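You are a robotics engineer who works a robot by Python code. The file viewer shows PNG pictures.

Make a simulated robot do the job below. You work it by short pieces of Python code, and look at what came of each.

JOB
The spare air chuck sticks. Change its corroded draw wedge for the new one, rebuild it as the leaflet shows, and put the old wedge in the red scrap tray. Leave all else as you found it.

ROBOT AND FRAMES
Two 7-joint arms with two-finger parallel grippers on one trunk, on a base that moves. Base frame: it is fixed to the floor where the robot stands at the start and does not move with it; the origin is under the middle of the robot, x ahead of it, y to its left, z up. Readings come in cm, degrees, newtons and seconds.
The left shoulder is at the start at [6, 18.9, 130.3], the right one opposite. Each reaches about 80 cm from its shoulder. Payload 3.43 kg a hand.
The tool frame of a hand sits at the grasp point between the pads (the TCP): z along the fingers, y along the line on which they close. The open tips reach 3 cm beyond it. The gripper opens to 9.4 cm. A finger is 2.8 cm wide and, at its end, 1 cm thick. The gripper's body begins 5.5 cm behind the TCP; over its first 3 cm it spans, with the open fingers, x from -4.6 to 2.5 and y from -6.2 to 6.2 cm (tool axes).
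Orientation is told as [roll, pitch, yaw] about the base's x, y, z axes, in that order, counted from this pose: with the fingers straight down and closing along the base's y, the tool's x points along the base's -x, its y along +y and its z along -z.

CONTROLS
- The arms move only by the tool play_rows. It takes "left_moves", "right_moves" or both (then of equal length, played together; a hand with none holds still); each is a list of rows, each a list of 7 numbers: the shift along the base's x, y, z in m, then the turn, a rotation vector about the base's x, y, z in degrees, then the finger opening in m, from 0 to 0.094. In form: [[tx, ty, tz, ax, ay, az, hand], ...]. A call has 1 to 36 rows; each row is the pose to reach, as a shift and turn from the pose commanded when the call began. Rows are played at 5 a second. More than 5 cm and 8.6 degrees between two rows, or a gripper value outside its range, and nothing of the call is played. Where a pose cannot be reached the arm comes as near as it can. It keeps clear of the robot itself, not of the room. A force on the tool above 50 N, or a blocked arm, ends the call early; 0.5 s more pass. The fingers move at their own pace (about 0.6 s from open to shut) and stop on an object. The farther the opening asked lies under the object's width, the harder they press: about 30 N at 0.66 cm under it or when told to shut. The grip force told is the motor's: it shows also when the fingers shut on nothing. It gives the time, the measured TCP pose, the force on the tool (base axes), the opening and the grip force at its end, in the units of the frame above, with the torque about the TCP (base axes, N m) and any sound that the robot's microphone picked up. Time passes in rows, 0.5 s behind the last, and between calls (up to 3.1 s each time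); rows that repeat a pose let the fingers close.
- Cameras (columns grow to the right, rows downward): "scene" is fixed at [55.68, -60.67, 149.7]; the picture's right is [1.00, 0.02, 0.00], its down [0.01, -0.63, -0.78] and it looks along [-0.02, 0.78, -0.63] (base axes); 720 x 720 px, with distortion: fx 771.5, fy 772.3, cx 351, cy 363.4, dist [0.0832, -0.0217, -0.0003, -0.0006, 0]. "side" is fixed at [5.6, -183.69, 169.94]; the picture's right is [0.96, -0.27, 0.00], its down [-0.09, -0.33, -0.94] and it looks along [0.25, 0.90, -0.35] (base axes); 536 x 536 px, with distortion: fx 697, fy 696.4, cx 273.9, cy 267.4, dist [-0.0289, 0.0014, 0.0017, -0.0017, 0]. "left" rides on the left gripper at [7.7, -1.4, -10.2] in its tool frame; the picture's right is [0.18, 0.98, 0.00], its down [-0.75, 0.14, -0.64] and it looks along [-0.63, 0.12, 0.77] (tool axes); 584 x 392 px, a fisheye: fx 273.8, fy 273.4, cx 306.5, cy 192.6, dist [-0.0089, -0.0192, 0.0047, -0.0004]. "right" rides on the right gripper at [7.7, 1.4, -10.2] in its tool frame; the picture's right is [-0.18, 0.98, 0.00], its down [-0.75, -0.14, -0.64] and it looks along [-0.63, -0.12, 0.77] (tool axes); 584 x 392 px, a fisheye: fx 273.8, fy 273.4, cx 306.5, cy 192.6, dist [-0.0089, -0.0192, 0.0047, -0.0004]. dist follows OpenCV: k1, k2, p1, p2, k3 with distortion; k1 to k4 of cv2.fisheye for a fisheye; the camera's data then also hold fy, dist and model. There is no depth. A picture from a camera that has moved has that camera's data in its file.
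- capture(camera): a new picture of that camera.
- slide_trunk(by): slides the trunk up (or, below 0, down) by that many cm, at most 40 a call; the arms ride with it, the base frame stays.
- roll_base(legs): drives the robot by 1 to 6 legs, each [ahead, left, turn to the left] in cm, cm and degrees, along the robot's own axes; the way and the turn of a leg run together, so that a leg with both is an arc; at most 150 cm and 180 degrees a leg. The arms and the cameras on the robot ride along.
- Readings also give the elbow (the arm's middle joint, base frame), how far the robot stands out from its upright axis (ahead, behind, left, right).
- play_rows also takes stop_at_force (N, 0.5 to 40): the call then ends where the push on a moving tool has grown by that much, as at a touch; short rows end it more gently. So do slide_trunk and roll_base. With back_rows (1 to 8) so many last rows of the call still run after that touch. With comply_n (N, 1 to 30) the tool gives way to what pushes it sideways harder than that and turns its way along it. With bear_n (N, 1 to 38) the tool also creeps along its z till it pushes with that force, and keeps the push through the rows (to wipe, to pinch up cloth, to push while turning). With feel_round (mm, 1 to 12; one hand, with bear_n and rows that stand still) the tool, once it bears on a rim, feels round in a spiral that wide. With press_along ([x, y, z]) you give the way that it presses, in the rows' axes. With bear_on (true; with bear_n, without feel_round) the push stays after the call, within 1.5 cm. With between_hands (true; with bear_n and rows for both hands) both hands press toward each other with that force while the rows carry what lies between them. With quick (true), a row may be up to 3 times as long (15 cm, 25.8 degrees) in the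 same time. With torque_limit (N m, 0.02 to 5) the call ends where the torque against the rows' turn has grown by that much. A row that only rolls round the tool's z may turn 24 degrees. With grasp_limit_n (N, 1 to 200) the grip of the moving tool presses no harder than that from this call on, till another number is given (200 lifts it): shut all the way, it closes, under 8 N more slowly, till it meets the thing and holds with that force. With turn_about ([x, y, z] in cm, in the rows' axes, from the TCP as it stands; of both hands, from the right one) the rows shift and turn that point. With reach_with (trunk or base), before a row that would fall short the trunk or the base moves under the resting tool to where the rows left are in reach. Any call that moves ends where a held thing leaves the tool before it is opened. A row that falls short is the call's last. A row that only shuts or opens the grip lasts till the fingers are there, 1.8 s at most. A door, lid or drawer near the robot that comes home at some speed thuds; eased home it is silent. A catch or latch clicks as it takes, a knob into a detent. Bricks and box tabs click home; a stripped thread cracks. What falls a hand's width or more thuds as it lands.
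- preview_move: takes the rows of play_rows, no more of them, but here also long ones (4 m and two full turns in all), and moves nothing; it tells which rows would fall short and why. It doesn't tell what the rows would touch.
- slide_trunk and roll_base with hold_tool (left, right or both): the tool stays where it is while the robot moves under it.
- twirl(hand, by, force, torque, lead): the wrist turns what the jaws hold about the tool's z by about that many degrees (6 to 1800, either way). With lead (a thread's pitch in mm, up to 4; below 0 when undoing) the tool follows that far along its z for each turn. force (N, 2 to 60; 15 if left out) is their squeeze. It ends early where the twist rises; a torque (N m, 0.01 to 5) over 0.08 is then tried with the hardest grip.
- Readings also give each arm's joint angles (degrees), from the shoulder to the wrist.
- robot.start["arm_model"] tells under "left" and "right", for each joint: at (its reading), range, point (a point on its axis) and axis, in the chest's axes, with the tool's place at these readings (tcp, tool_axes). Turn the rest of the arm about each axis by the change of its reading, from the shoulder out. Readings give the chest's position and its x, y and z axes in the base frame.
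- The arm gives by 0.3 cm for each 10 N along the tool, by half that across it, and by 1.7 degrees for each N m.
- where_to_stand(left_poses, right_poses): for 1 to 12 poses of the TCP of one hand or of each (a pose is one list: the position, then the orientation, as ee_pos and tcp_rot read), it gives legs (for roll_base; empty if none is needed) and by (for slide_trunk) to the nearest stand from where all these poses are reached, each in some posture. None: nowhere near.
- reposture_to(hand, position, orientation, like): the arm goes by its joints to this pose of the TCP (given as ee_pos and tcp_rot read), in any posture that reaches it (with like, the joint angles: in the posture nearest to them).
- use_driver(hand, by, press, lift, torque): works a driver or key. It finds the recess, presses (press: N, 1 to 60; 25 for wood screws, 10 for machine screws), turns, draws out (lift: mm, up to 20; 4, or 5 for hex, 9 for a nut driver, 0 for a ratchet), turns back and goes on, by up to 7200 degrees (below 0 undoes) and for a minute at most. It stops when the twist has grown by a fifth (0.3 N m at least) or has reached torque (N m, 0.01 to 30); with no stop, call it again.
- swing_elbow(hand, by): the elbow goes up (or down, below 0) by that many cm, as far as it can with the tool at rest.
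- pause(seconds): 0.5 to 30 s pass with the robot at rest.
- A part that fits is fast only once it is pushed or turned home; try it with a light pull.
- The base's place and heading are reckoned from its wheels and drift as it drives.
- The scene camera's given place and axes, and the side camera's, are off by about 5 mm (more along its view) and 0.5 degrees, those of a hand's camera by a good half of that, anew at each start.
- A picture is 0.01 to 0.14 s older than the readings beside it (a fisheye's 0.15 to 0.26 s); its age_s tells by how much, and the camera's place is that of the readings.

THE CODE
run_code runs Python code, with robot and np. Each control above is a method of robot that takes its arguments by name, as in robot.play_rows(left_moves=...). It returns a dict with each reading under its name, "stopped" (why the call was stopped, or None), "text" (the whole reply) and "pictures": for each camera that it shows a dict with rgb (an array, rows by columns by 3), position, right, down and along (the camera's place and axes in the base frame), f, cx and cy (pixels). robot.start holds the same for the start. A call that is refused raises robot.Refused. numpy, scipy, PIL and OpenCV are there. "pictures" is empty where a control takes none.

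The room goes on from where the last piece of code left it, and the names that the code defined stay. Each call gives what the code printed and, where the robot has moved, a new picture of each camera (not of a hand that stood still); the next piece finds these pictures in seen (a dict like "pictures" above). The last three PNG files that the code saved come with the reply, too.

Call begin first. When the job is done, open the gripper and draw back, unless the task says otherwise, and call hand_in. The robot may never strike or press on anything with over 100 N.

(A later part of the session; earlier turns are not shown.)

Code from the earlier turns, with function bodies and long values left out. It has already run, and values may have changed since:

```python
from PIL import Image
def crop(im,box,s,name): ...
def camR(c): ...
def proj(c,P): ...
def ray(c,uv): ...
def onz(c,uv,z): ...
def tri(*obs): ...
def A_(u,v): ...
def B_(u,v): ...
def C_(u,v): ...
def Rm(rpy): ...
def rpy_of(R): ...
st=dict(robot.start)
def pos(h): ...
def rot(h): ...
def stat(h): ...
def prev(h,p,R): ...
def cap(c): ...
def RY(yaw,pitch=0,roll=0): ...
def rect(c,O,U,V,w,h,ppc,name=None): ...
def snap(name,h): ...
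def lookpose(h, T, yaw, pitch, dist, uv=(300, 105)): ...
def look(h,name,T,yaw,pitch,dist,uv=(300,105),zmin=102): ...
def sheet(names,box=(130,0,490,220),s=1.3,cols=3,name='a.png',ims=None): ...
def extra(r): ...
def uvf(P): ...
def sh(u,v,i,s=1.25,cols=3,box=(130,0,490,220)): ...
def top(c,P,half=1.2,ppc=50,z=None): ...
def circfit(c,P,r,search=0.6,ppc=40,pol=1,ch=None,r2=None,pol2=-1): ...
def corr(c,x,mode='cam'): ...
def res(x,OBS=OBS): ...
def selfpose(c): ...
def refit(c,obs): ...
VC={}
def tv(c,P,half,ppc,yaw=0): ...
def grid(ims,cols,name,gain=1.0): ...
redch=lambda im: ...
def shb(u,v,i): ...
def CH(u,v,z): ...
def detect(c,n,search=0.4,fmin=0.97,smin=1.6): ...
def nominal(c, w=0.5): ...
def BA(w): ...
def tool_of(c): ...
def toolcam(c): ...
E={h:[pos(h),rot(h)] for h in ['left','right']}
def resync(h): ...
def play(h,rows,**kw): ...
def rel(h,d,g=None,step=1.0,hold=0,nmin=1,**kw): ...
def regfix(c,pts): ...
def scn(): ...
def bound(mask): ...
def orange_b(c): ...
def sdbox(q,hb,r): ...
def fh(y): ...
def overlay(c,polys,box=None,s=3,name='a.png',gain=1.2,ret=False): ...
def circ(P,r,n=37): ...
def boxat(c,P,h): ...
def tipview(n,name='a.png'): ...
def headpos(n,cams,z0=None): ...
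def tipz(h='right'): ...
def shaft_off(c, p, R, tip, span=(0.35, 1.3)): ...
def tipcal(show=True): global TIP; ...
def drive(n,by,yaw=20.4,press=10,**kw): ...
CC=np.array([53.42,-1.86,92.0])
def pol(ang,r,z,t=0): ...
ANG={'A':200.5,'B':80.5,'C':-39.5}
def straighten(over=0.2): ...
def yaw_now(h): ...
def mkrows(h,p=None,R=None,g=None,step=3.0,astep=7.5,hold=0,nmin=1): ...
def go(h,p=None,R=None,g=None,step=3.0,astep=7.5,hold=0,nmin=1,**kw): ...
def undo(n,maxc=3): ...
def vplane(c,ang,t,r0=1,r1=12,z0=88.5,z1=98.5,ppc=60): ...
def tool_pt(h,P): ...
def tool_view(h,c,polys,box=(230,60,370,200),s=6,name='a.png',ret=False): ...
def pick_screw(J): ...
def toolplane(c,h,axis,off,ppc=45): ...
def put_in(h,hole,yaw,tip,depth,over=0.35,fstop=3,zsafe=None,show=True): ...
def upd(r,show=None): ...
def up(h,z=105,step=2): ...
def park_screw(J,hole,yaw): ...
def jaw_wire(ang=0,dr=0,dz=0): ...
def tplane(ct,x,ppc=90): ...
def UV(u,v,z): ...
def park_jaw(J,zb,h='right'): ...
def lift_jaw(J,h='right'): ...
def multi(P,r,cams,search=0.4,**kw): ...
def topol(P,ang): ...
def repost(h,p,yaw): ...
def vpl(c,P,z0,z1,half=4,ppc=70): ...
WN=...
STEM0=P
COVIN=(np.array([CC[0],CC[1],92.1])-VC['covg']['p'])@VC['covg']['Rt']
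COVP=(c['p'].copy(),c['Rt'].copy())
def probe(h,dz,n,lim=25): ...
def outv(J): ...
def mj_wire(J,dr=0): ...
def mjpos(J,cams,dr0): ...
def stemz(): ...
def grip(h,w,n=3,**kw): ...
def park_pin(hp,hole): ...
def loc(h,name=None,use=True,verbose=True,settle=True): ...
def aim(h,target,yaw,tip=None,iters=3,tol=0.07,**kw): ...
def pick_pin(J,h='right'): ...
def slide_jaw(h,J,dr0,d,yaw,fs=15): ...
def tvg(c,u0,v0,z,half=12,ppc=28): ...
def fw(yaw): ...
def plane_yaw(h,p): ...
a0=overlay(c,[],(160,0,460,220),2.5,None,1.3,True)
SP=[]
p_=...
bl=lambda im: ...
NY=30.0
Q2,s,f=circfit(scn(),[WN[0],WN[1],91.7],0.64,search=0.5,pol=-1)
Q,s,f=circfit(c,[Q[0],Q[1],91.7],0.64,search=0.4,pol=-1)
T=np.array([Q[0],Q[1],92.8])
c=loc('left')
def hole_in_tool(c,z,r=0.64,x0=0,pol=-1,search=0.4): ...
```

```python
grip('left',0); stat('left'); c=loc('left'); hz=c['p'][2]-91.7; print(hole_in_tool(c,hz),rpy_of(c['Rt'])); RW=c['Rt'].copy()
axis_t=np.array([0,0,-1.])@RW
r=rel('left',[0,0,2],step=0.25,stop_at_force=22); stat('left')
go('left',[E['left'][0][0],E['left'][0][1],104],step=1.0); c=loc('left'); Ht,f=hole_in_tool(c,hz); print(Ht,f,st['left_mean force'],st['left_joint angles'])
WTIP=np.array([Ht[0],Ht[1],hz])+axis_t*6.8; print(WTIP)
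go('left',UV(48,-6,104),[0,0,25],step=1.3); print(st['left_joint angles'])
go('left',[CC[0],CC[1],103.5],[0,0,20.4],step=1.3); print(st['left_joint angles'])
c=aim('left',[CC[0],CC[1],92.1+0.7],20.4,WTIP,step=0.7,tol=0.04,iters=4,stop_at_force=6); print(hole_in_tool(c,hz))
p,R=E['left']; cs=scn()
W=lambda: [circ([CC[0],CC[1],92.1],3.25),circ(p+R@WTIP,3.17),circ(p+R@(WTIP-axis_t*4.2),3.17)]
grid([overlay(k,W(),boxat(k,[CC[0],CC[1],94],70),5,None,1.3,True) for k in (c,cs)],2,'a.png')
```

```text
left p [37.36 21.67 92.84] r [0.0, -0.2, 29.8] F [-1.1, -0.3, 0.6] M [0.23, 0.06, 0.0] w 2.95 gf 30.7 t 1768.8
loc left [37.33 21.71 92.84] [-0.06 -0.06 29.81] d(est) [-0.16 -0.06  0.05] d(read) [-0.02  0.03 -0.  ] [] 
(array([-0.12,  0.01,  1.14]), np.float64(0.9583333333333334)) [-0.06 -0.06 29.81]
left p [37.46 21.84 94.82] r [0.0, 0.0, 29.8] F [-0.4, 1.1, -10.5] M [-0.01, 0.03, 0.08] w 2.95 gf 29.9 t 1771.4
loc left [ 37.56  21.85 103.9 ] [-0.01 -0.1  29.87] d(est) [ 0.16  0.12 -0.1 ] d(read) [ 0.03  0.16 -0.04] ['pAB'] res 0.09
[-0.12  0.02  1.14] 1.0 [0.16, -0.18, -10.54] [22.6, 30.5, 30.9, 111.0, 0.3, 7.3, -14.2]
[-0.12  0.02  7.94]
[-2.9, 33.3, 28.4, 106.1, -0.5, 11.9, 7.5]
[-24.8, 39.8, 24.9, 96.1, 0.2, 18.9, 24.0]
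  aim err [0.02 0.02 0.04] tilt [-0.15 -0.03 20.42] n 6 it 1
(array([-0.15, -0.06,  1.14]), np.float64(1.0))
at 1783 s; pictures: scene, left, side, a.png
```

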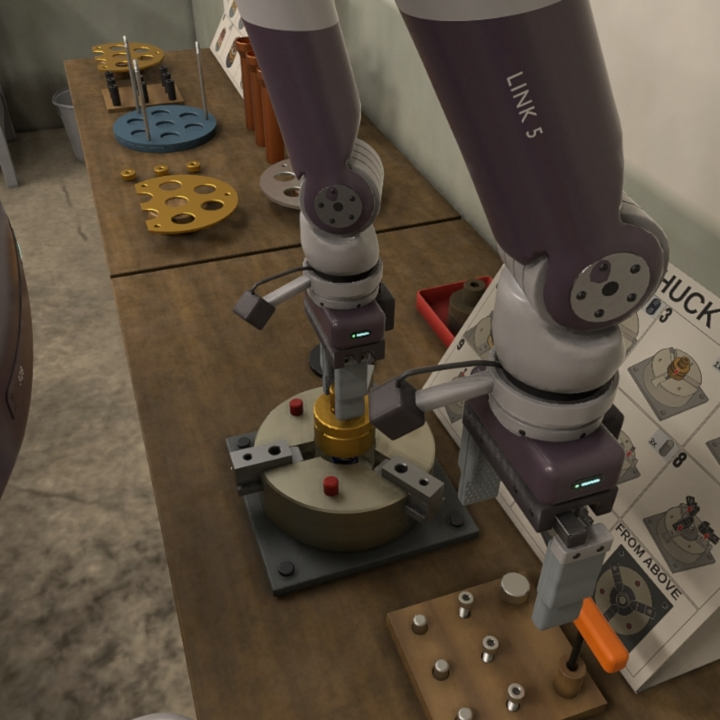

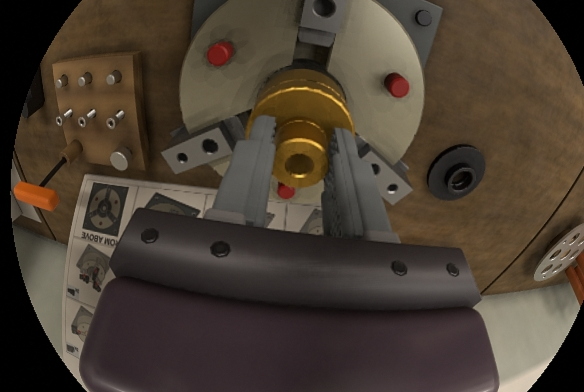

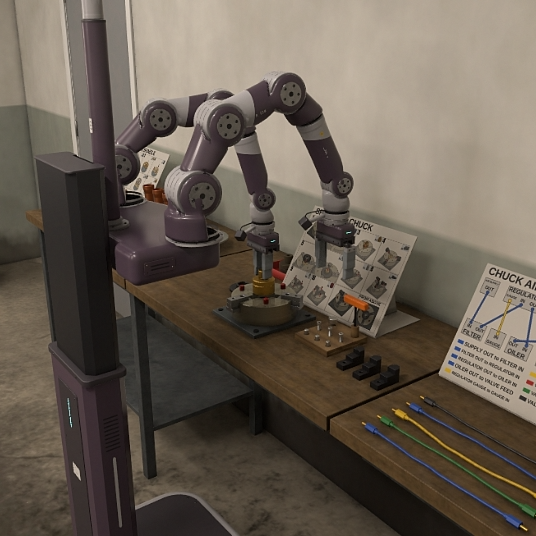

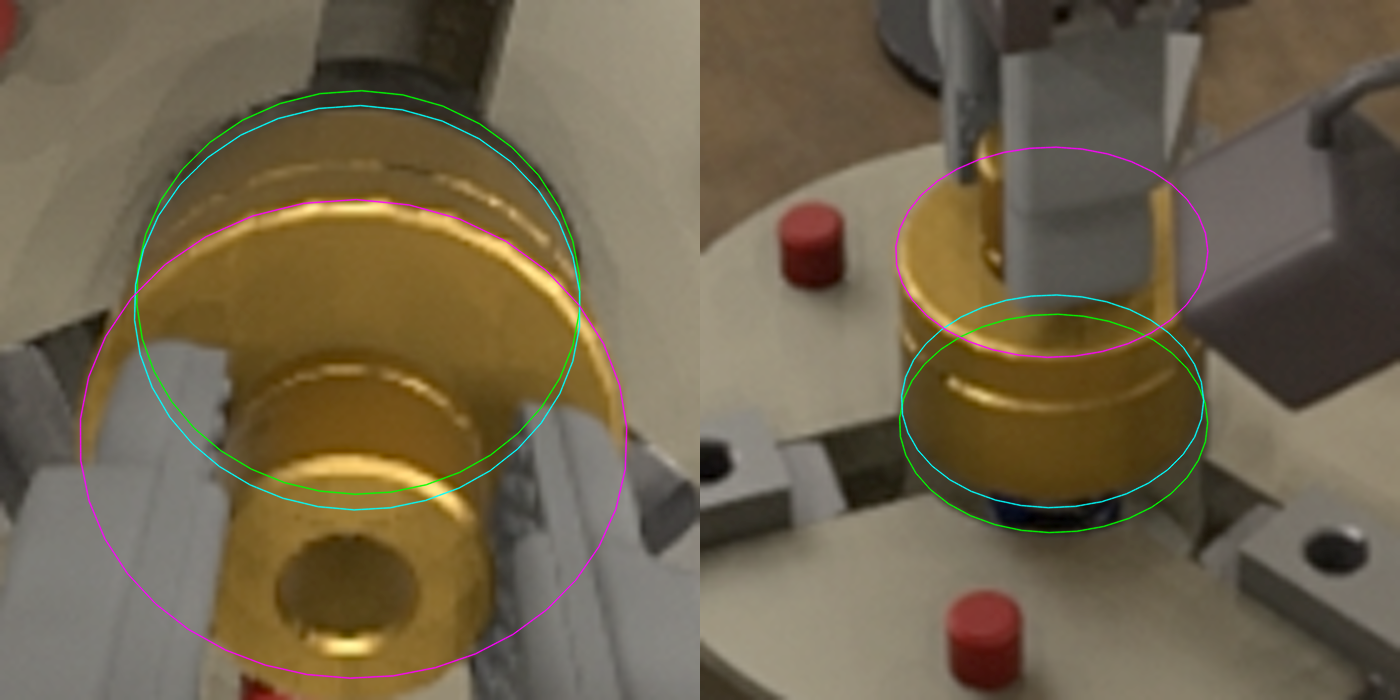

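```python
for k in range(4):
    r=rel('left',[0,0,-1.35],step=0.12,hold=1,stop_at_force=8); c=loc('left',use=False,verbose=False,settle=False)
    print(c['p'],'stem top %.2f'%(c['p'][2]-hz),st['left_force'],st['left_moment'])
    if r['stopped']: break
cs=scn(); overlay(cs,[],boxat(cs,CC,60),6,'a.png',1.3)
```

```text
STOP: stopped in row 12 (left hand): t
[53.31 -1.98 99.74] stem top 98.60 [-0.6, -0.4, -10.7] [-0.02, 0.01, -0.03]
at 1786 s; pictures: scene, left, side, a.png
```

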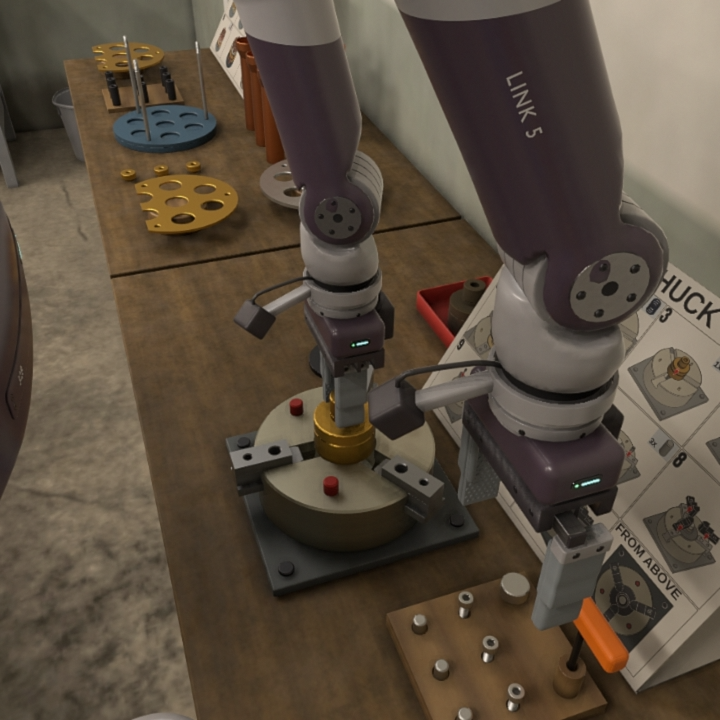

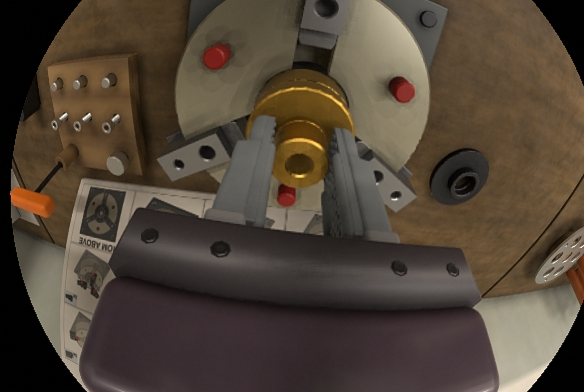

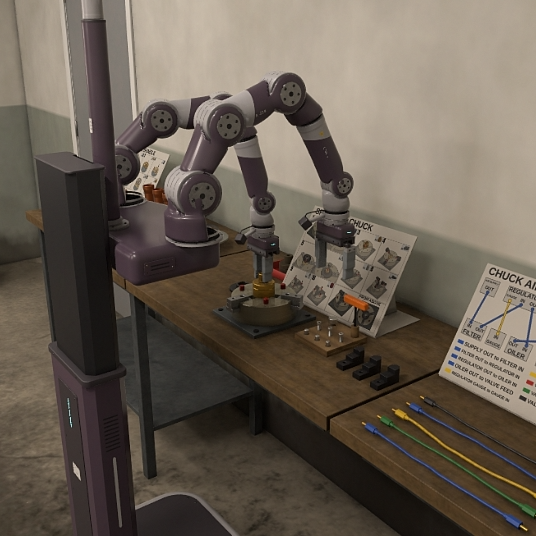

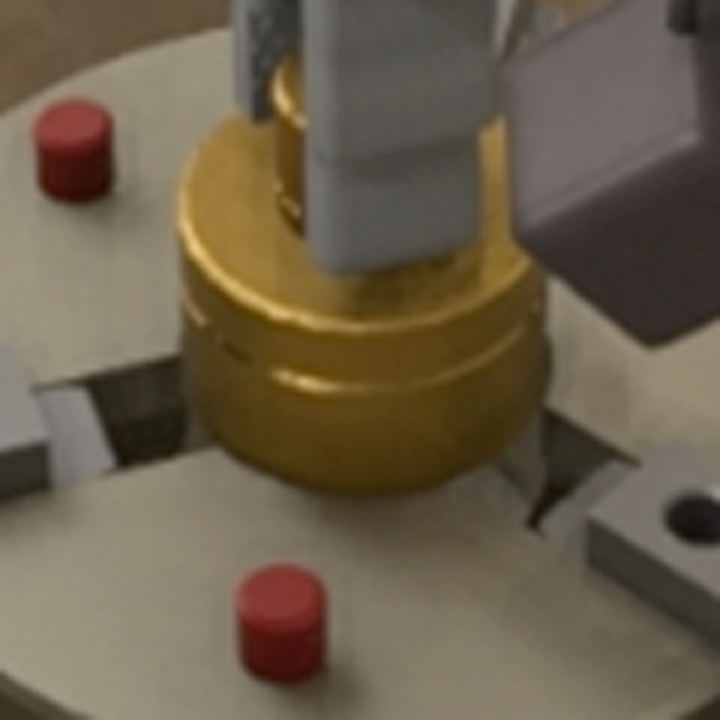

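```python
rel('left',[0,0,0.25]); WTIP=np.array([-0.13,-0.02,7.94])
c=aim('left',[CC[0],CC[1],92.1],20.4,WTIP,step=0.3,tol=0.035,iters=5,stop_at_force=6)
for k in range(4):
    r=rel('left',[0,0,-1.2],step=0.1,hold=1,stop_at_force=9); c=loc('left',use=False,verbose=False,settle=False)
    print(c['p'],'stem top %.2f'%(c['p'][2]-hz),st['left_force'],st['left_moment'])
    if r['stopped']: break
cs=scn(); overlay(cs,[],boxat(cs,CC,60),6,'a.png',1.3)
```

```text
aim err [-0.01  0.02  0.05] tilt [-0.07 -0.07 20.44] n 6 it 0
[53.27 -1.91 98.83] stem top 97.69 [0.7, -1.3, -10.2] [-0.14, -0.04, -0.01]
[53.3  -1.86 97.73] stem top 96.59 [1.5, -5.7, -9.3] [-0.25, -0.07, 0.04]
[53.3  -1.87 96.41] stem top 95.27 [0.8, -4.8, -9.4] [-0.24, -0.1, -0.03]
  STOP: stopped in row 11 (left hand): t
[53.31 -1.86 95.82] stem top 94.68 [1.2, -1.7, -9.9] [-0.1, -0.07, -0.04]
at 1800 s; pictures: scene, left, side, a.png
```

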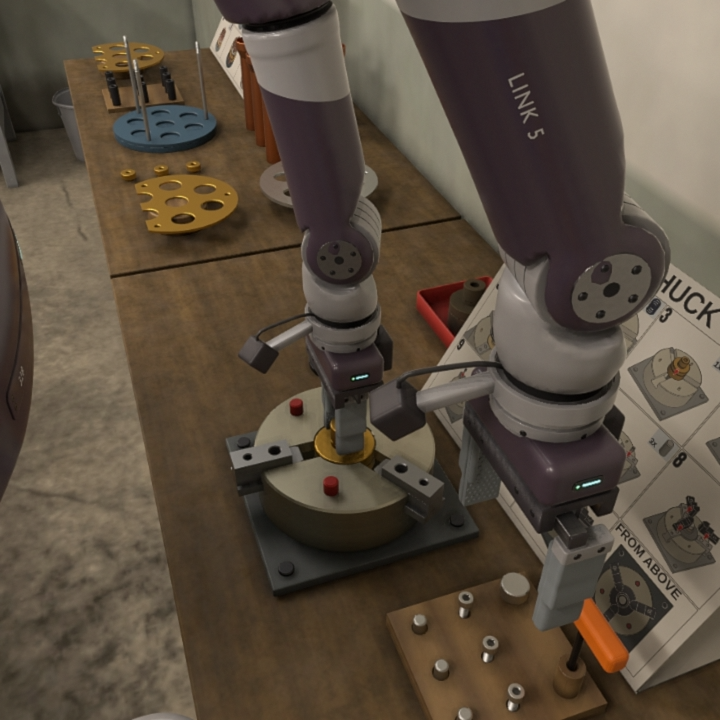

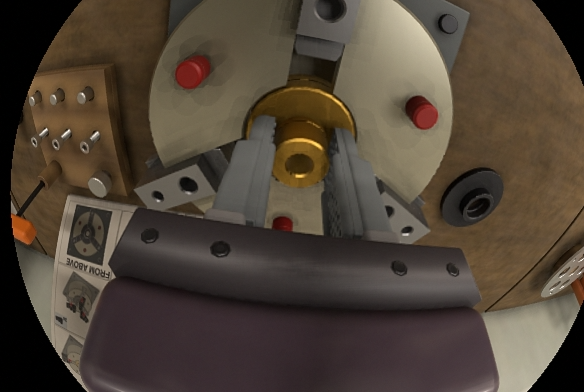

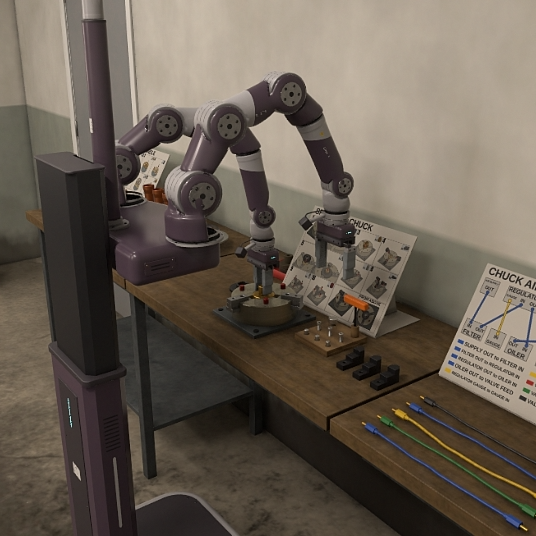

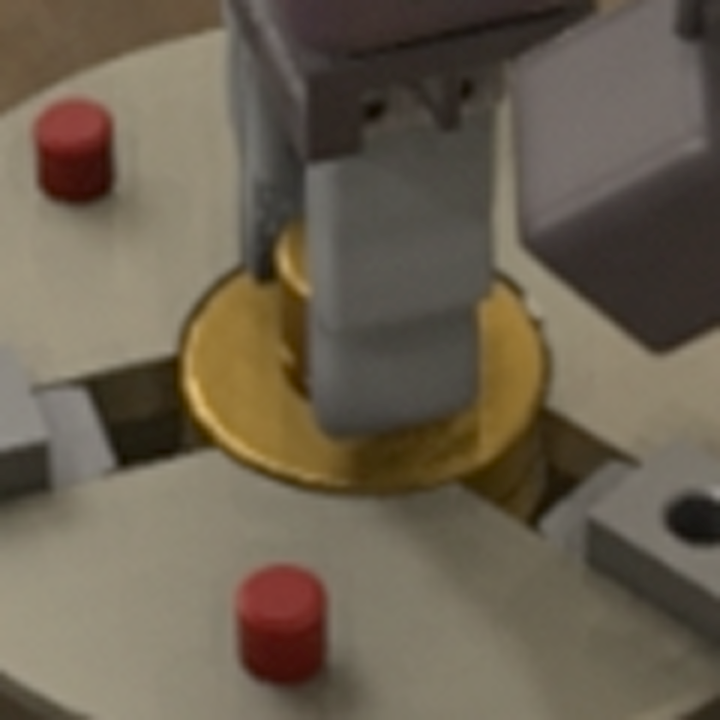

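```python
for k in range(3):
    rel('left',[0,0,-0.17],hold=2); print(pos('left'),st['left_force'])
    if st['left_force'][2]>3: break
grip('left',4.8); resync('left'); up('left',102,1.5); c=loc('left','nw'); cs=scn()
P,e=multi([CC[0],CC[1],94.63],0.62,[c,cs],pol=-1); print('stem hole',P,e,'was',STEM0)
def push_jaw(h,J,dr0,yaw,fs=10):
    T=pol(ANG[J],8.5+dr0,95.45)
    up(h,102); go(h,[T[0],T[1],102],[0,0,yaw],g=4.0); print(st[h+'_joint angles'])
    aim(h,T+[0,0,1.8],yaw,step=1.5); r=go(h,T,step=0.4,stop_at_force=4)
    if r['stopped']: stat(h); return
    c=aim(h,T,yaw,iters=2); grip(h,0); stat(h)
    for k in range(5):
        r=rel(h,-outv(J)*0.45,step=0.08,hold=2,stop_at_force=fs); c=loc(h,use=False,verbose=False,settle=False)
        Q,s,f=circfit(c,pol(ANG[J],topol(c['p'],ANG[J])[0]-8.5+6,93.24),0.65,search=0.4,pol=-1)
        print(topol(c['p'],ANG[J]),'pinhole',topol(Q,ANG[J])[:2],round(f,2),'Fr %.1f'%(np.array(st[h+'_force'])@outv(J)),st[h+'_force'])
        if r['stopped'] or np.array(st[h+'_force'])@outv(J)>9: break
    return r
r=push_jaw('left','B',1.42,80.5)
```

```text
[53.35 -1.8  95.9 ] [0.7, -4.1, -4.5]
[53.35 -1.81 95.89] [-0.7, -4.6, 1.1]
[53.35 -1.81 95.89] [-0.6, -4.8, 3.6]
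  (resync [-0.03  0.03 -0.61] 0.4 )
  (resync [ 0.18 -0.01  0.66] 0.5 )
loc left [ 53.13  -1.72 101.29] [ 0.25  0.15 20.47] d(est) [-0.08  0.11 -0.05] d(read) [-0.06  0.11 -0.03] ['hS0', 'hS1', 'kK', 'pAB', 'pAC', 'pBC'] res 0.08
stem hole [53.39 -1.83 94.62] [0.2, 0.1] was [53.4  -1.87 94.63]
[-10.5, 44.7, 24.2, 89.1, 0.1, 21.8, 70.0]
  aim err [ 0.06 -0.    0.  ] tilt [-0.1  -0.03 80.49] n 2 it 2
  aim err [ 0.03  0.01 -0.06] tilt [-0.1  -0.02 80.52] n 2 it 0
left p [55.17  7.87 95.72] r [-0.1, -0.1, 80.6] F [2.3, -1.3, -1.2] M [0.05, 0.01, 0.02] w 2.37 gf 29.8 t 1817.4
[ 9.49  0.   95.52] pinhole [6.95 0.05] 1.0 Fr 1.2 [2.5, 0.8, 3.5]
[ 9.05 -0.01 95.52] pinhole [6.5  0.05] 1.0 Fr 1.3 [0.8, 1.2, 3.3]
[ 8.6  -0.03 95.5 ] pinhole [6.05 0.03] 1.0 Fr 0.3 [-1.0, 0.5, 4.7]
[ 8.37 -0.01 95.51] pinhole [5.82 0.04] 1.0 Fr 7.3 [1.5, 7.2, 3.1]
  STOP: stopped in row 6 (left hand): th
[ 8.33  0.01 95.53] pinhole [5.81 0.05] 1.0 Fr 7.1 [3.1, 6.7, 0.6]
at 1826 s; pictures: scene, left, side
```

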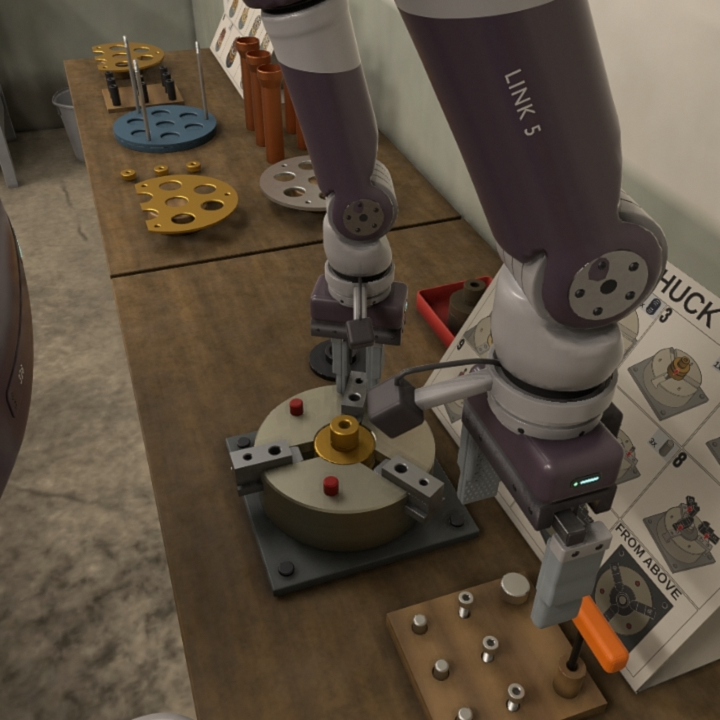

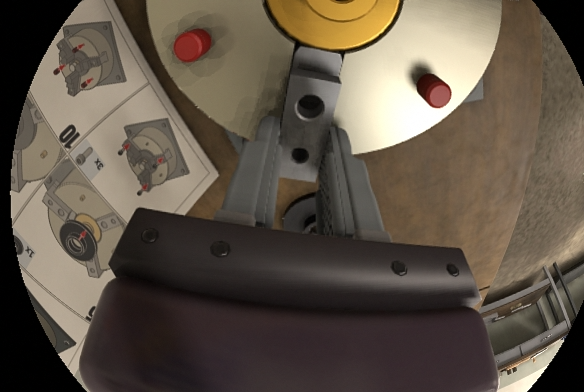

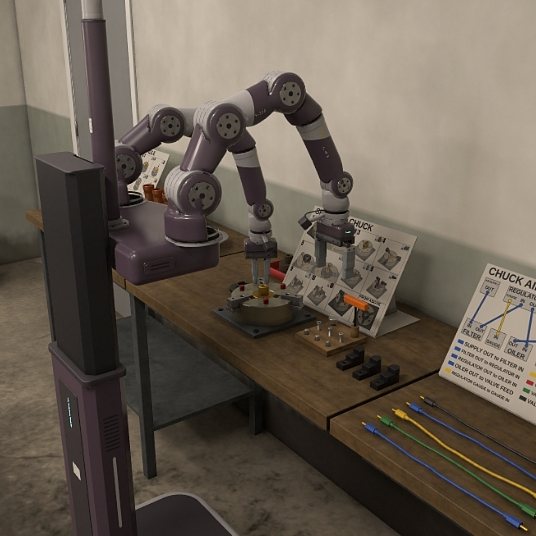

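```python
def jaw_r(h,J,guess):
    c=loc(h,use=False,verbose=False)
    Q,s,f=circfit(c,pol(ANG[J],guess,93.24),0.65,search=0.4,pol=-1); q=topol(Q,ANG[J])
    print('   jaw',J,'pinhole',q[:2],round(f,2),'n',c['n'],'Fr %.1f'%(np.array(st[h+'_mean force'])@outv(J)),st[h+'_mean force']); return q[0]
def servo_jaw(h,J,r0,target=5.98):
    r_=r0
    for k in range(8):
        e=target-r_
        if abs(e)<0.035: break
        d=e*(0.85 if abs(e)>0.3 else 1.0)
        rr=rel(h,outv(J)*d,step=0.08,hold=1,stop_at_force=10); r_=jaw_r(h,J,r_+d*0.8)
        if rr['stopped']: break
    return r_
servo_jaw('left','B',5.81)
grip('left',4.0); resync('left'); up('left',102,1.5); go('left',UV(50,0,108),[0,0,20.4])
def set_jaw(h,J,dr0,yaw):
    T=pol(ANG[J],8.5+dr0,95.5)
    up(h,102); go(h,[T[0],T[1],102],[0,0,yaw],g=4.0); print(st[h+'_joint angles'])
    aim(h,T+[0,0,1.8],yaw,step=1.5); r=go(h,T,step=0.4,stop_at_force=4)
    if r['stopped']: stat(h); return
    c=aim(h,T,yaw,iters=2); grip(h,0)
    servo_jaw(h,J,jaw_r(h,J,6+dr0))
    grip(h,4.0); resync(h); up(h,102,1.5)
set_jaw('right','C',1.46,ANG['C']); set_jaw('right','A',1.5,ANG['A'])
def survey(h='right',yaws=(140,80.5,-20)):
    cams=[]
    for yaw in yaws:
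        go(h,[CC[0],CC[1],104]+fw(yaw)*(-1.0),[0,0,yaw],g=9.4); cams.append(loc(h,verbose=False))
    cams.append(scn()); return cams
cams=survey()
PH={};TH={}
for J in 'ABC':
    P,e=multi(pol(ANG[J],6,93.24),0.65,cams,pol=-1); print(J,'pinhole',None if P is None else topol(P,ANG[J]),e); PH[J]=P
    P,e=multi(pol(ANG[J],8.8,93.24),0.4,cams,pol=-1); print(J,'hole',None if P is None else topol(P,ANG[J]),e); TH[J]=P
P,e=multi([CC[0],CC[1],94.63],0.62,cams,pol=-1); print('stem hole',P,P-CC,e); STEM=P
```

```text
jaw B pinhole [5.82 0.05] 1.0 n 2 Fr 1.9 [2.59, 1.51, 2.42]
   jaw B pinhole [5.89 0.04] 1.0 n 2 Fr -3.1 [0.67, -3.25, 2.88]
   jaw B pinhole [5.9  0.05] 1.0 n 2 Fr -2.8 [0.85, -2.99, 3.02]
   jaw B pinhole [5.98 0.05] 1.0 n 2 Fr -2.7 [0.06, -2.79, 2.9]
[-17.7, 43.2, 30.2, 81.1, -0.1, 25.3, 78.1]
  aim err [0.05 0.05 0.05] tilt [ -0.02  -0.07 -39.14] n 3 it 2
  aim err [-0.04 -0.05  0.06] tilt [ -0.05  -0.05 -39.62] n 2 it 0
   jaw C pinhole [7.42 0.01] 1.0 n 2 Fr -0.5 [-0.91, -0.31, -0.41]
   jaw C pinhole [6.31 0.02] 1.0 n 2 Fr 1.9 [-0.91, -4.11, -0.1]
   jaw C pinhole [6.04 0.02] 1.0 n 2 Fr 2.2 [-0.38, -3.94, -0.17]
   jaw C pinhole [5.95 0.02] 1.0 n 2 Fr 2.1 [-0.38, -3.72, -0.12]
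[-41.5, 31.1, 39.1, 98.4, -1.3, 11.7, -136.8]
  aim err [ 0.06  0.01 -0.11] tilt [   0.34   -0.05 -159.65] n 2 it 2
  aim err [-0.06  0.01  0.14] tilt [  -0.09    0.   -159.65] n 2 it 0
   jaw A pinhole [ 7.49 -0.03] 1.0 n 2 Fr -0.2 [0.17, 0.2, -0.04]
   jaw A pinhole [6.28 0.01] 1.0 n 2 Fr -0.3 [-0.22, 1.33, -1.86]
   jaw A pinhole [6.05 0.01] 1.0 n 2 Fr -0.1 [0.05, 0.12, -0.33]
   jaw A pinhole [5.92 0.  ] 1.0 n 2 Fr 0.3 [-0.76, 1.05, -2.83]
   jaw A pinhole [5.94 0.  ] 1.0 n 2 Fr -1.1 [0.44, 2.02, -3.69]
   jaw A pinhole [6.09 0.01] 1.0 n 2 Fr -0.8 [0.05, 2.19, -3.72]
   jaw A pinhole [5.97 0.01] 1.0 n 2 Fr 1.2 [-1.65, 0.98, -3.15]
A pinhole [ 5.99 -0.   93.27] [0.3, 0.2, 0.4, 0.3]
A hole [ 8.81  0.03 93.28] [0.9, 0.7, 0.2]
B pinhole [ 6.05  0.06 93.25] [0.3, 0.2, 0.2, 0.1]
B hole [ 8.86  0.04 93.21] [0.4, 0.1, 0.3, 0.2]
C pinhole [ 5.93  0.01 93.23] [0.4, 0.1, 0.4, 0.0]
C hole [ 8.73  0.   93.24] [0.3, 0.2, 0.1]
stem hole [53.38 -1.92 94.64] [-0.04 -0.06  2.64] [0.3, 0.1, 0.3, 0.1]
at 1899 s; pictures: scene, right, left, side
```

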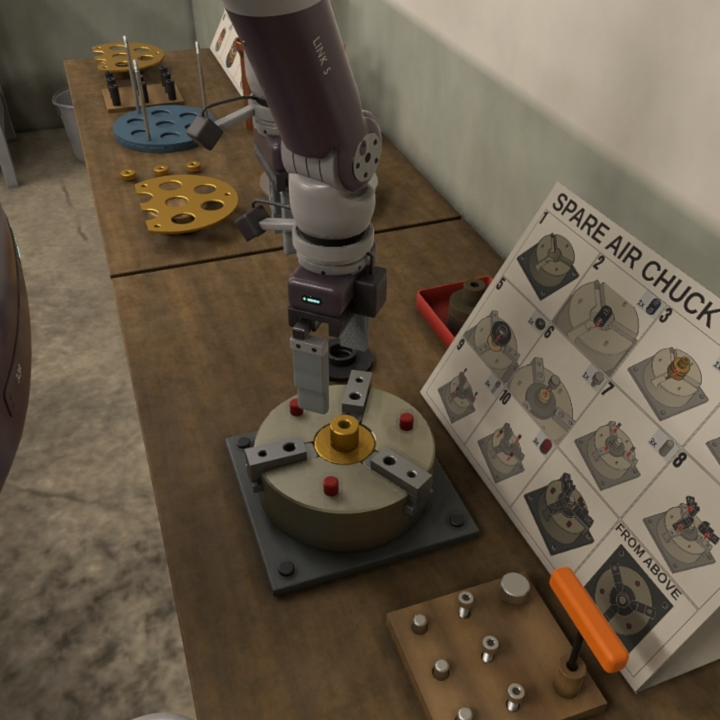

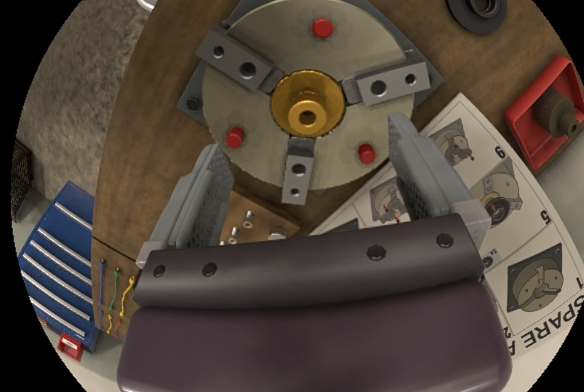

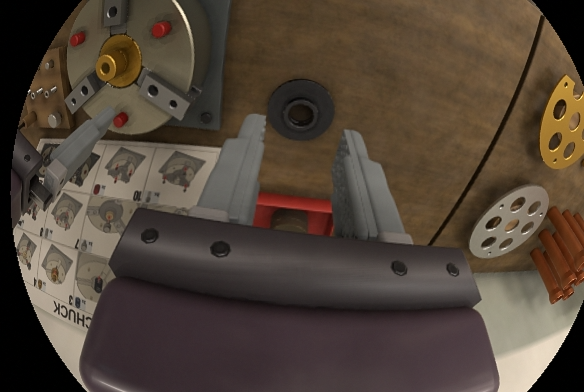

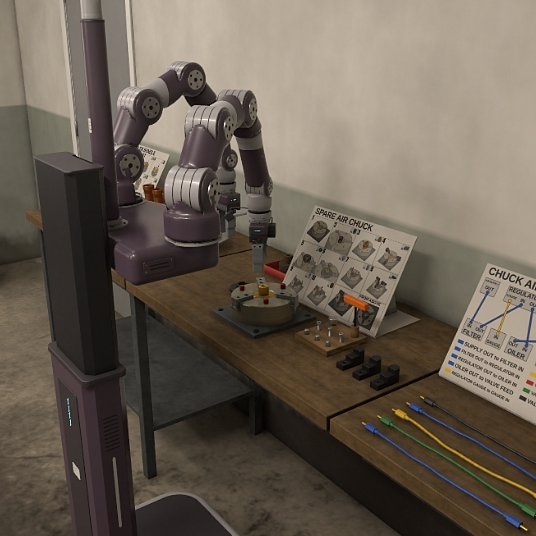

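```python
go('right',UV(56,-52,110),[0,0,60])
h='left';J='B'; T=pol(ANG[J],8.5,95.5)
go(h,[T[0],T[1],103],[0,0,80.5],g=4.0); aim(h,T+[0,0,1.8],80.5,step=1.5); r=go(h,T,step=0.4,stop_at_force=4)
aim(h,T,80.5,iters=2); r0=jaw_r(h,J,6.0); grip(h,0); servo_jaw(h,J,jaw_r(h,J,6.0),r0-0.10)
grip(h,4.0); jaw_r(h,J,5.95); resync(h); up(h,102,1.5)
# cover
Pc=COVP[0]+COVP[1]@COVIN; print('cover at',Pc)
go('left',[Pc[0],Pc[1],100],[0,0,20.4],g=5.6); go('left',[Pc[0],Pc[1],91],step=2); c=loc('left')
zt=Pc[2]+1.75
for r_,z_,pl in [(4.28,Pc[2]+0.55,-1),(1.58,zt,-1),(2.1,zt,1)]:
    Q,s,f=circfit(c,[Pc[0],Pc[1],z_],r_,search=0.4,pol=pl); print(r_,Q,s,f)
overlay(c,[circ([Pc[0],Pc[1],Pc[2]+0.55],4.28),circ([Pc[0],Pc[1],zt],2.1),circ([Pc[0],Pc[1],zt],1.58)],(200,40,410,210),5,'a.png',1.8)
```

```text
aim err [0.06 0.02 0.02] tilt [-0.11 -0.02 80.22] n 2 it 1
  aim err [0.01 0.01 0.08] tilt [-0.07 -0.01 80.23] n 2 it 0
   jaw B pinhole [6.03 0.05] 1.0 n 2 Fr -0.0 [0.13, -0.04, 0.15]
   jaw B pinhole [6.04 0.05] 1.0 n 2 Fr 1.6 [2.18, 1.29, 0.3]
   jaw B pinhole [5.84 0.05] 1.0 n 2 Fr 0.5 [-0.14, 0.49, 0.55]
   jaw B pinhole [5.97 0.04] 1.0 n 2 Fr -0.5 [0.17, -0.52, 0.35]
   jaw B pinhole [5.96 0.03] 1.0 n 2 Fr -0.2 [-0.26, -0.2, 0.28]
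   jaw B pinhole [5.96 0.01] 1.0 n 2 Fr -0.3 [-0.15, -0.29, -0.1]
cover at [52.3  20.51 84.89]
loc left [52.29 20.44 90.9 ] [-0.09 -0.13 20.6 ] d(est) [-0.01 -0.08 -0.1 ] d(read) [-0.03  0.03 -0.05] [] 
4.28 [52.4  20.67 85.44] 0.9240321890646235 0.6875
1.58 [52.35 20.53 86.64] 2.1150933475036298 0.9375
2.1 [52.37 20.59 86.64] 1.4015517127370973 0.8125
at 1925 s; pictures: scene, right, left, side, a.png
```

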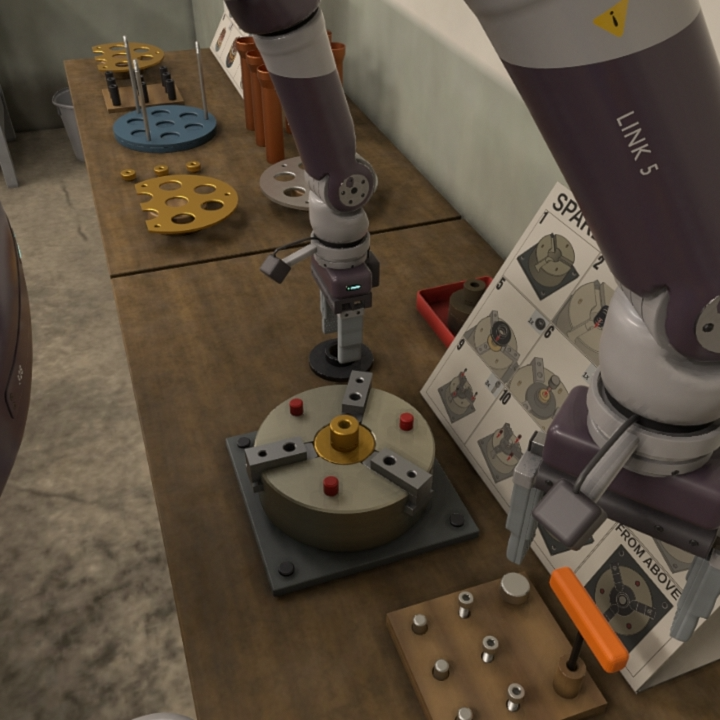

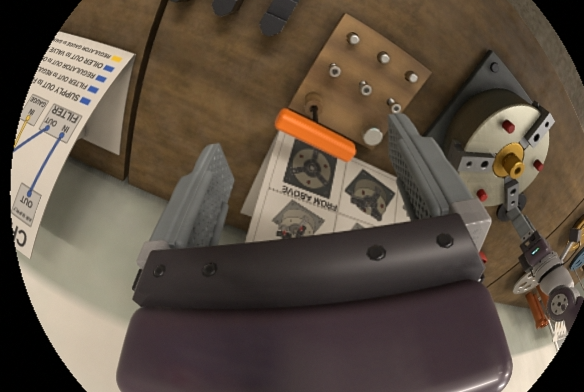

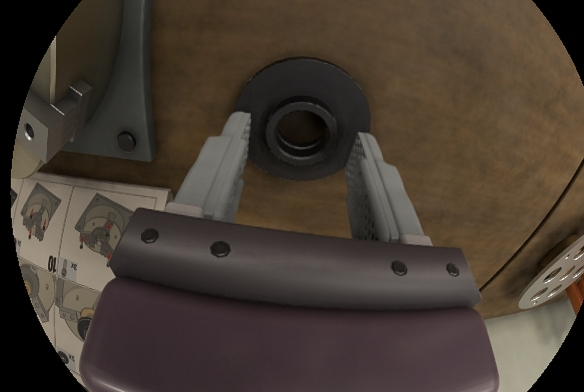

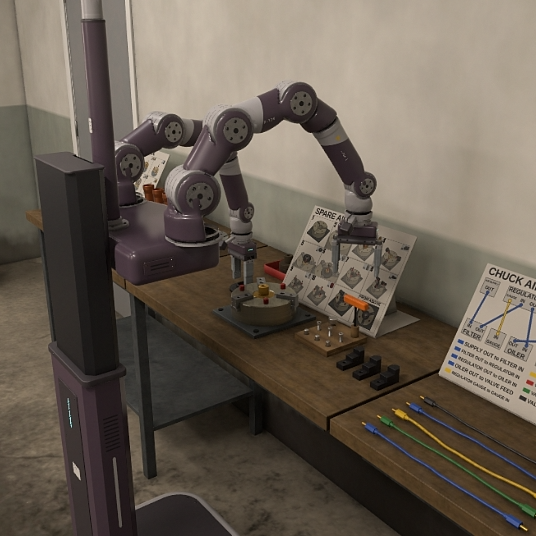

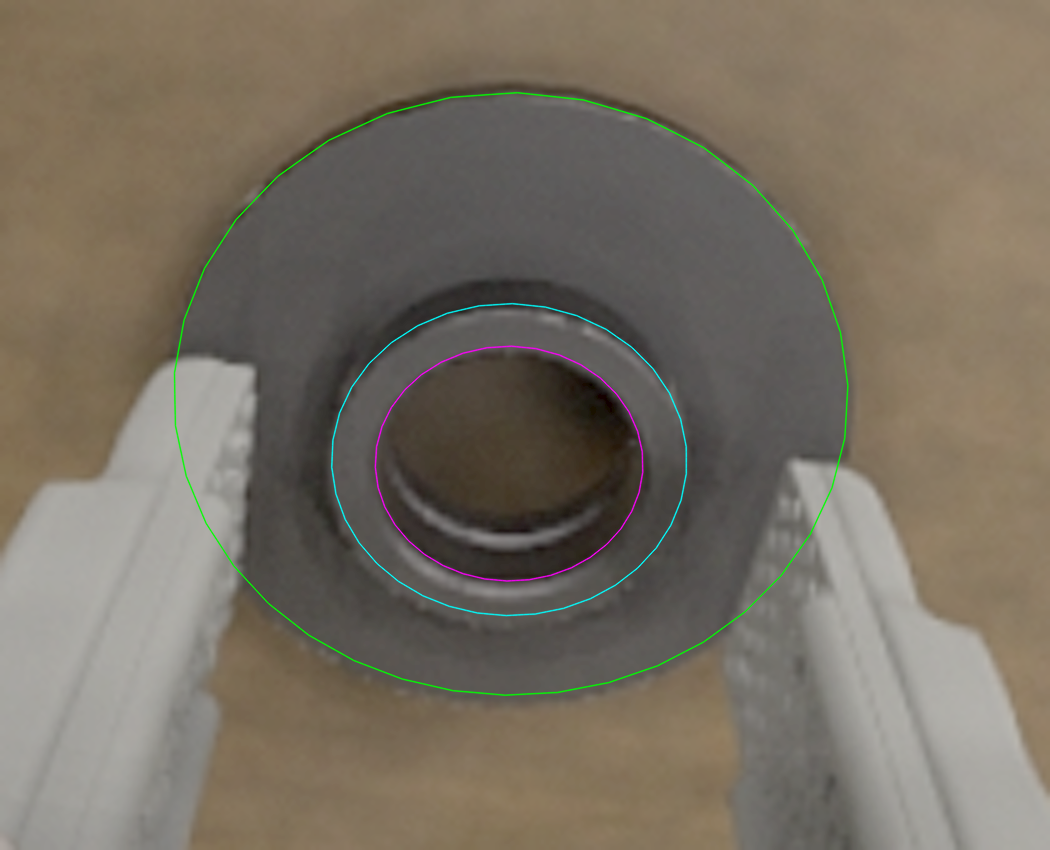

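```python
r=go('left',[52.33,20.54,88.8],[0,0,20.4],step=0.4,stop_at_force=4); c=loc('left'); grip('left',0); stat('left'); c=loc('left'); cz=c['p'][2]-84.89; print('bottom in tool',cz)
rel('left',[0,0,2],step=0.4,stop_at_force=12); up('left',102,1.5)
go('left',[CC[0],CC[1],102],[0,0,20.4],step=2); c=loc('left','covh')
for k,zb in [(VC['covl'],3.86),(VC['covg'],3.86),(c,cz)]: print(hole_in_tool(k,zb-1.75,1.58),hole_in_tool(k,zb-0.55,4.28))
grid([tool_view('left',k,[circ([0,0,zb-1.75],1.58),circ([0,0,zb-0.55],4.28),circ([0,0,zb-1.75],2.1)],(215,55,390,215),4,None,True) for k,zb in [(VC['covl'],3.86),(c,cz)]],2,'a.png',1.3)
```

```text
loc left [52.35 20.58 88.75] [-0.04 -0.03 20.13] d(est) [ 0.02  0.04 -0.05] d(read) [-0.1   0.1  -0.02] [] 
left p [52.34 20.56 88.87] r [0.1, 0.0, 20.1] F [0.6, -0.9, 2.2] M [0.1, 0.1, 0.04] w 4.15 gf 29.9 t 1928.5
loc left [52.34 20.67 88.87] [ 0.12  0.03 20.22] d(est) [-0.01  0.11  0.1 ] d(read) [-0.   0.1  0. ] [] 
bottom in tool 3.9806339430120374
loc left [ 53.51  -1.92 101.95] [-0.09  0.2  20.23] d(est) [ 0.09 -0.06 -0.05] d(read) [ 0.02  0.14 -0.1 ] ['hS0', 'hS1', 'hS2', 'kK', 'pAB', 'pAC'] res 0.08
(array([-0.17, -0.12,  2.11]), np.float64(0.6666666666666666)) (array([-0.15,  0.12,  3.31]), np.float64(0.7083333333333334))
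(array([ 0.31, -0.11,  2.11]), np.float64(0.5208333333333334)) (array([-0.19,  0.13,  3.31]), np.float64(0.6041666666666666))
(array([0.41, 0.04, 2.23]), np.float64(0.5)) (array([0.17, 0.01, 3.43]), np.float64(0.6458333333333334))
at 1936 s; pictures: scene, left, side, a.png
```

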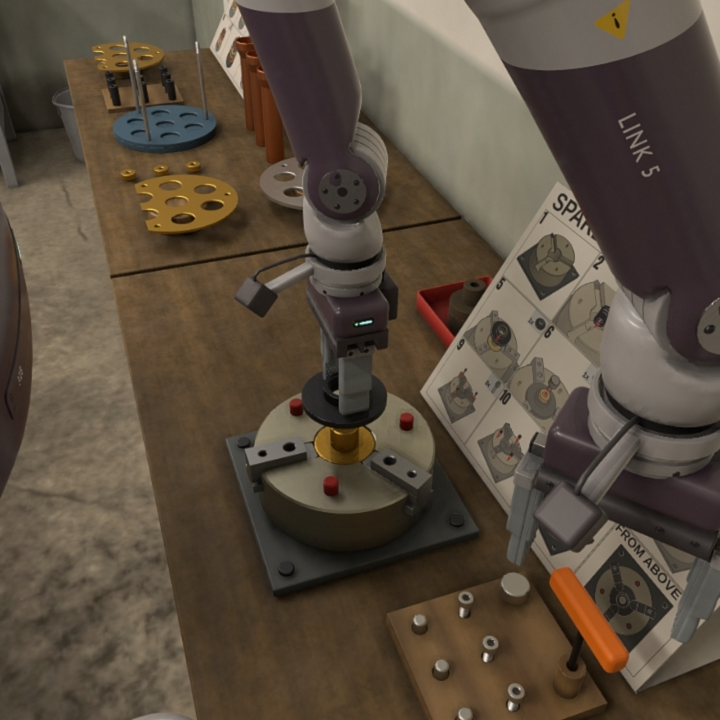

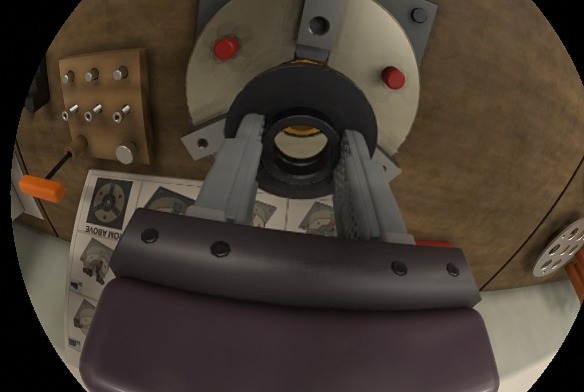

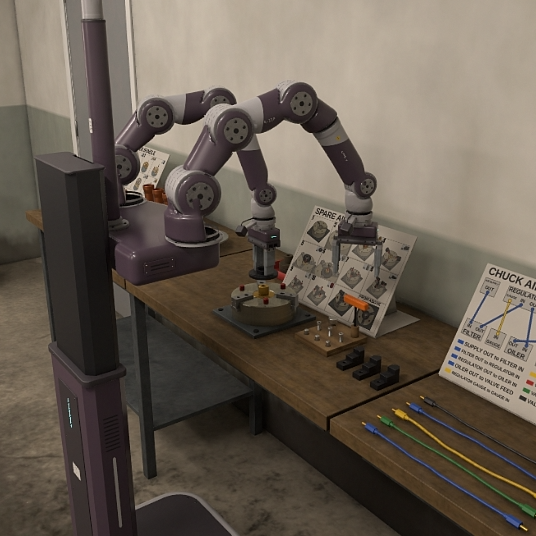

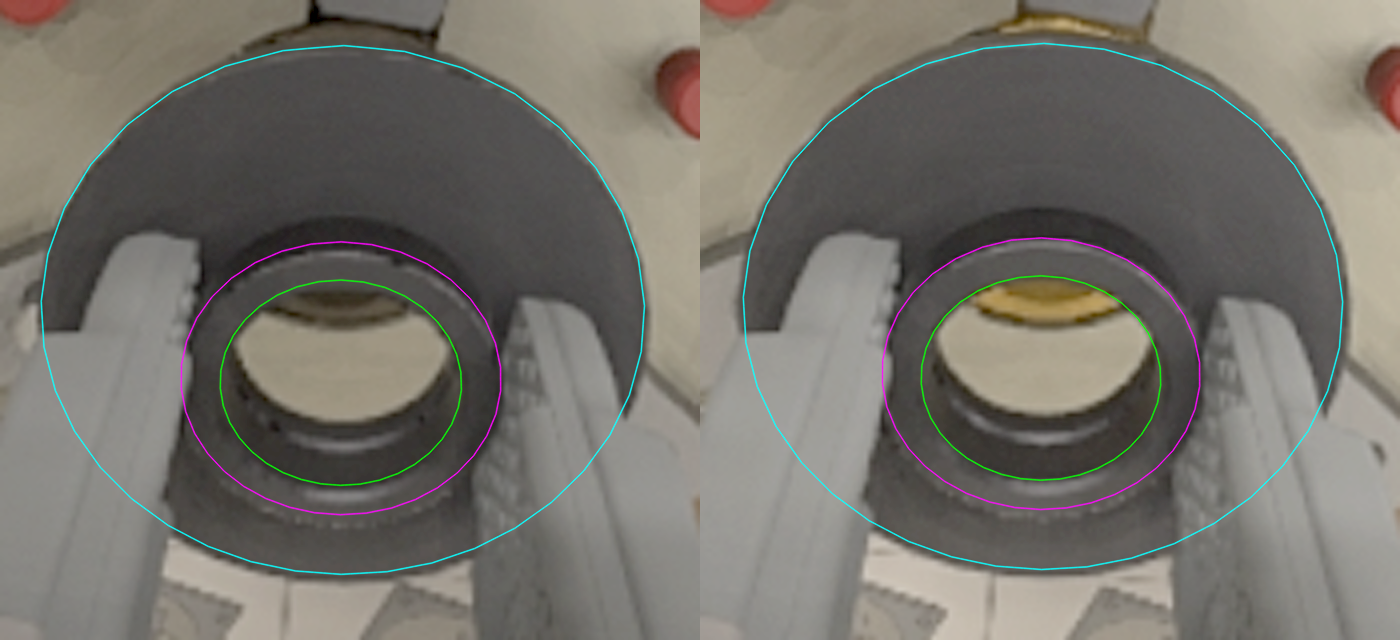

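```python
CT=np.array([0.06,0,3.95]); tgt=np.array([53.39,-1.90,95.0])
c=aim('left',tgt,20.4,CT,step=1,tol=0.04,iters=5,stop_at_force=6)
for k in range(3):
    r=rel('left',[0,0,-1.15],step=0.1,hold=1,stop_at_force=7); c=loc('left',use=False,verbose=False,settle=False)
    print(c['p'],'bottom %.2f'%(c['p'][2]-CT[2]),st['left_force'],st['left_moment'])
    if r['stopped']: break
cs=scn(); overlay(cs,[],boxat(cs,CC,60),6,'a.png',1.5)
```

```text
aim err [0.04 0.01 0.06] tilt [-0.19 -0.19 20.69] n 6 it 4
[53.48 -1.81 97.88] bottom 93.93 [0.7, -0.9, -3.2] [-0.02, -0.04, 0.0]
[53.47 -1.8  96.71] bottom 92.76 [1.0, -1.0, -3.7] [-0.04, -0.03, -0.02]
  STOP: stopped in row 11 (left hand): t
[53.49 -1.81 96.  ] bottom 92.05 [0.4, -0.9, -3.9] [0.01, -0.02, 0.01]
at 1950 s; pictures: scene, left, side, a.png
```

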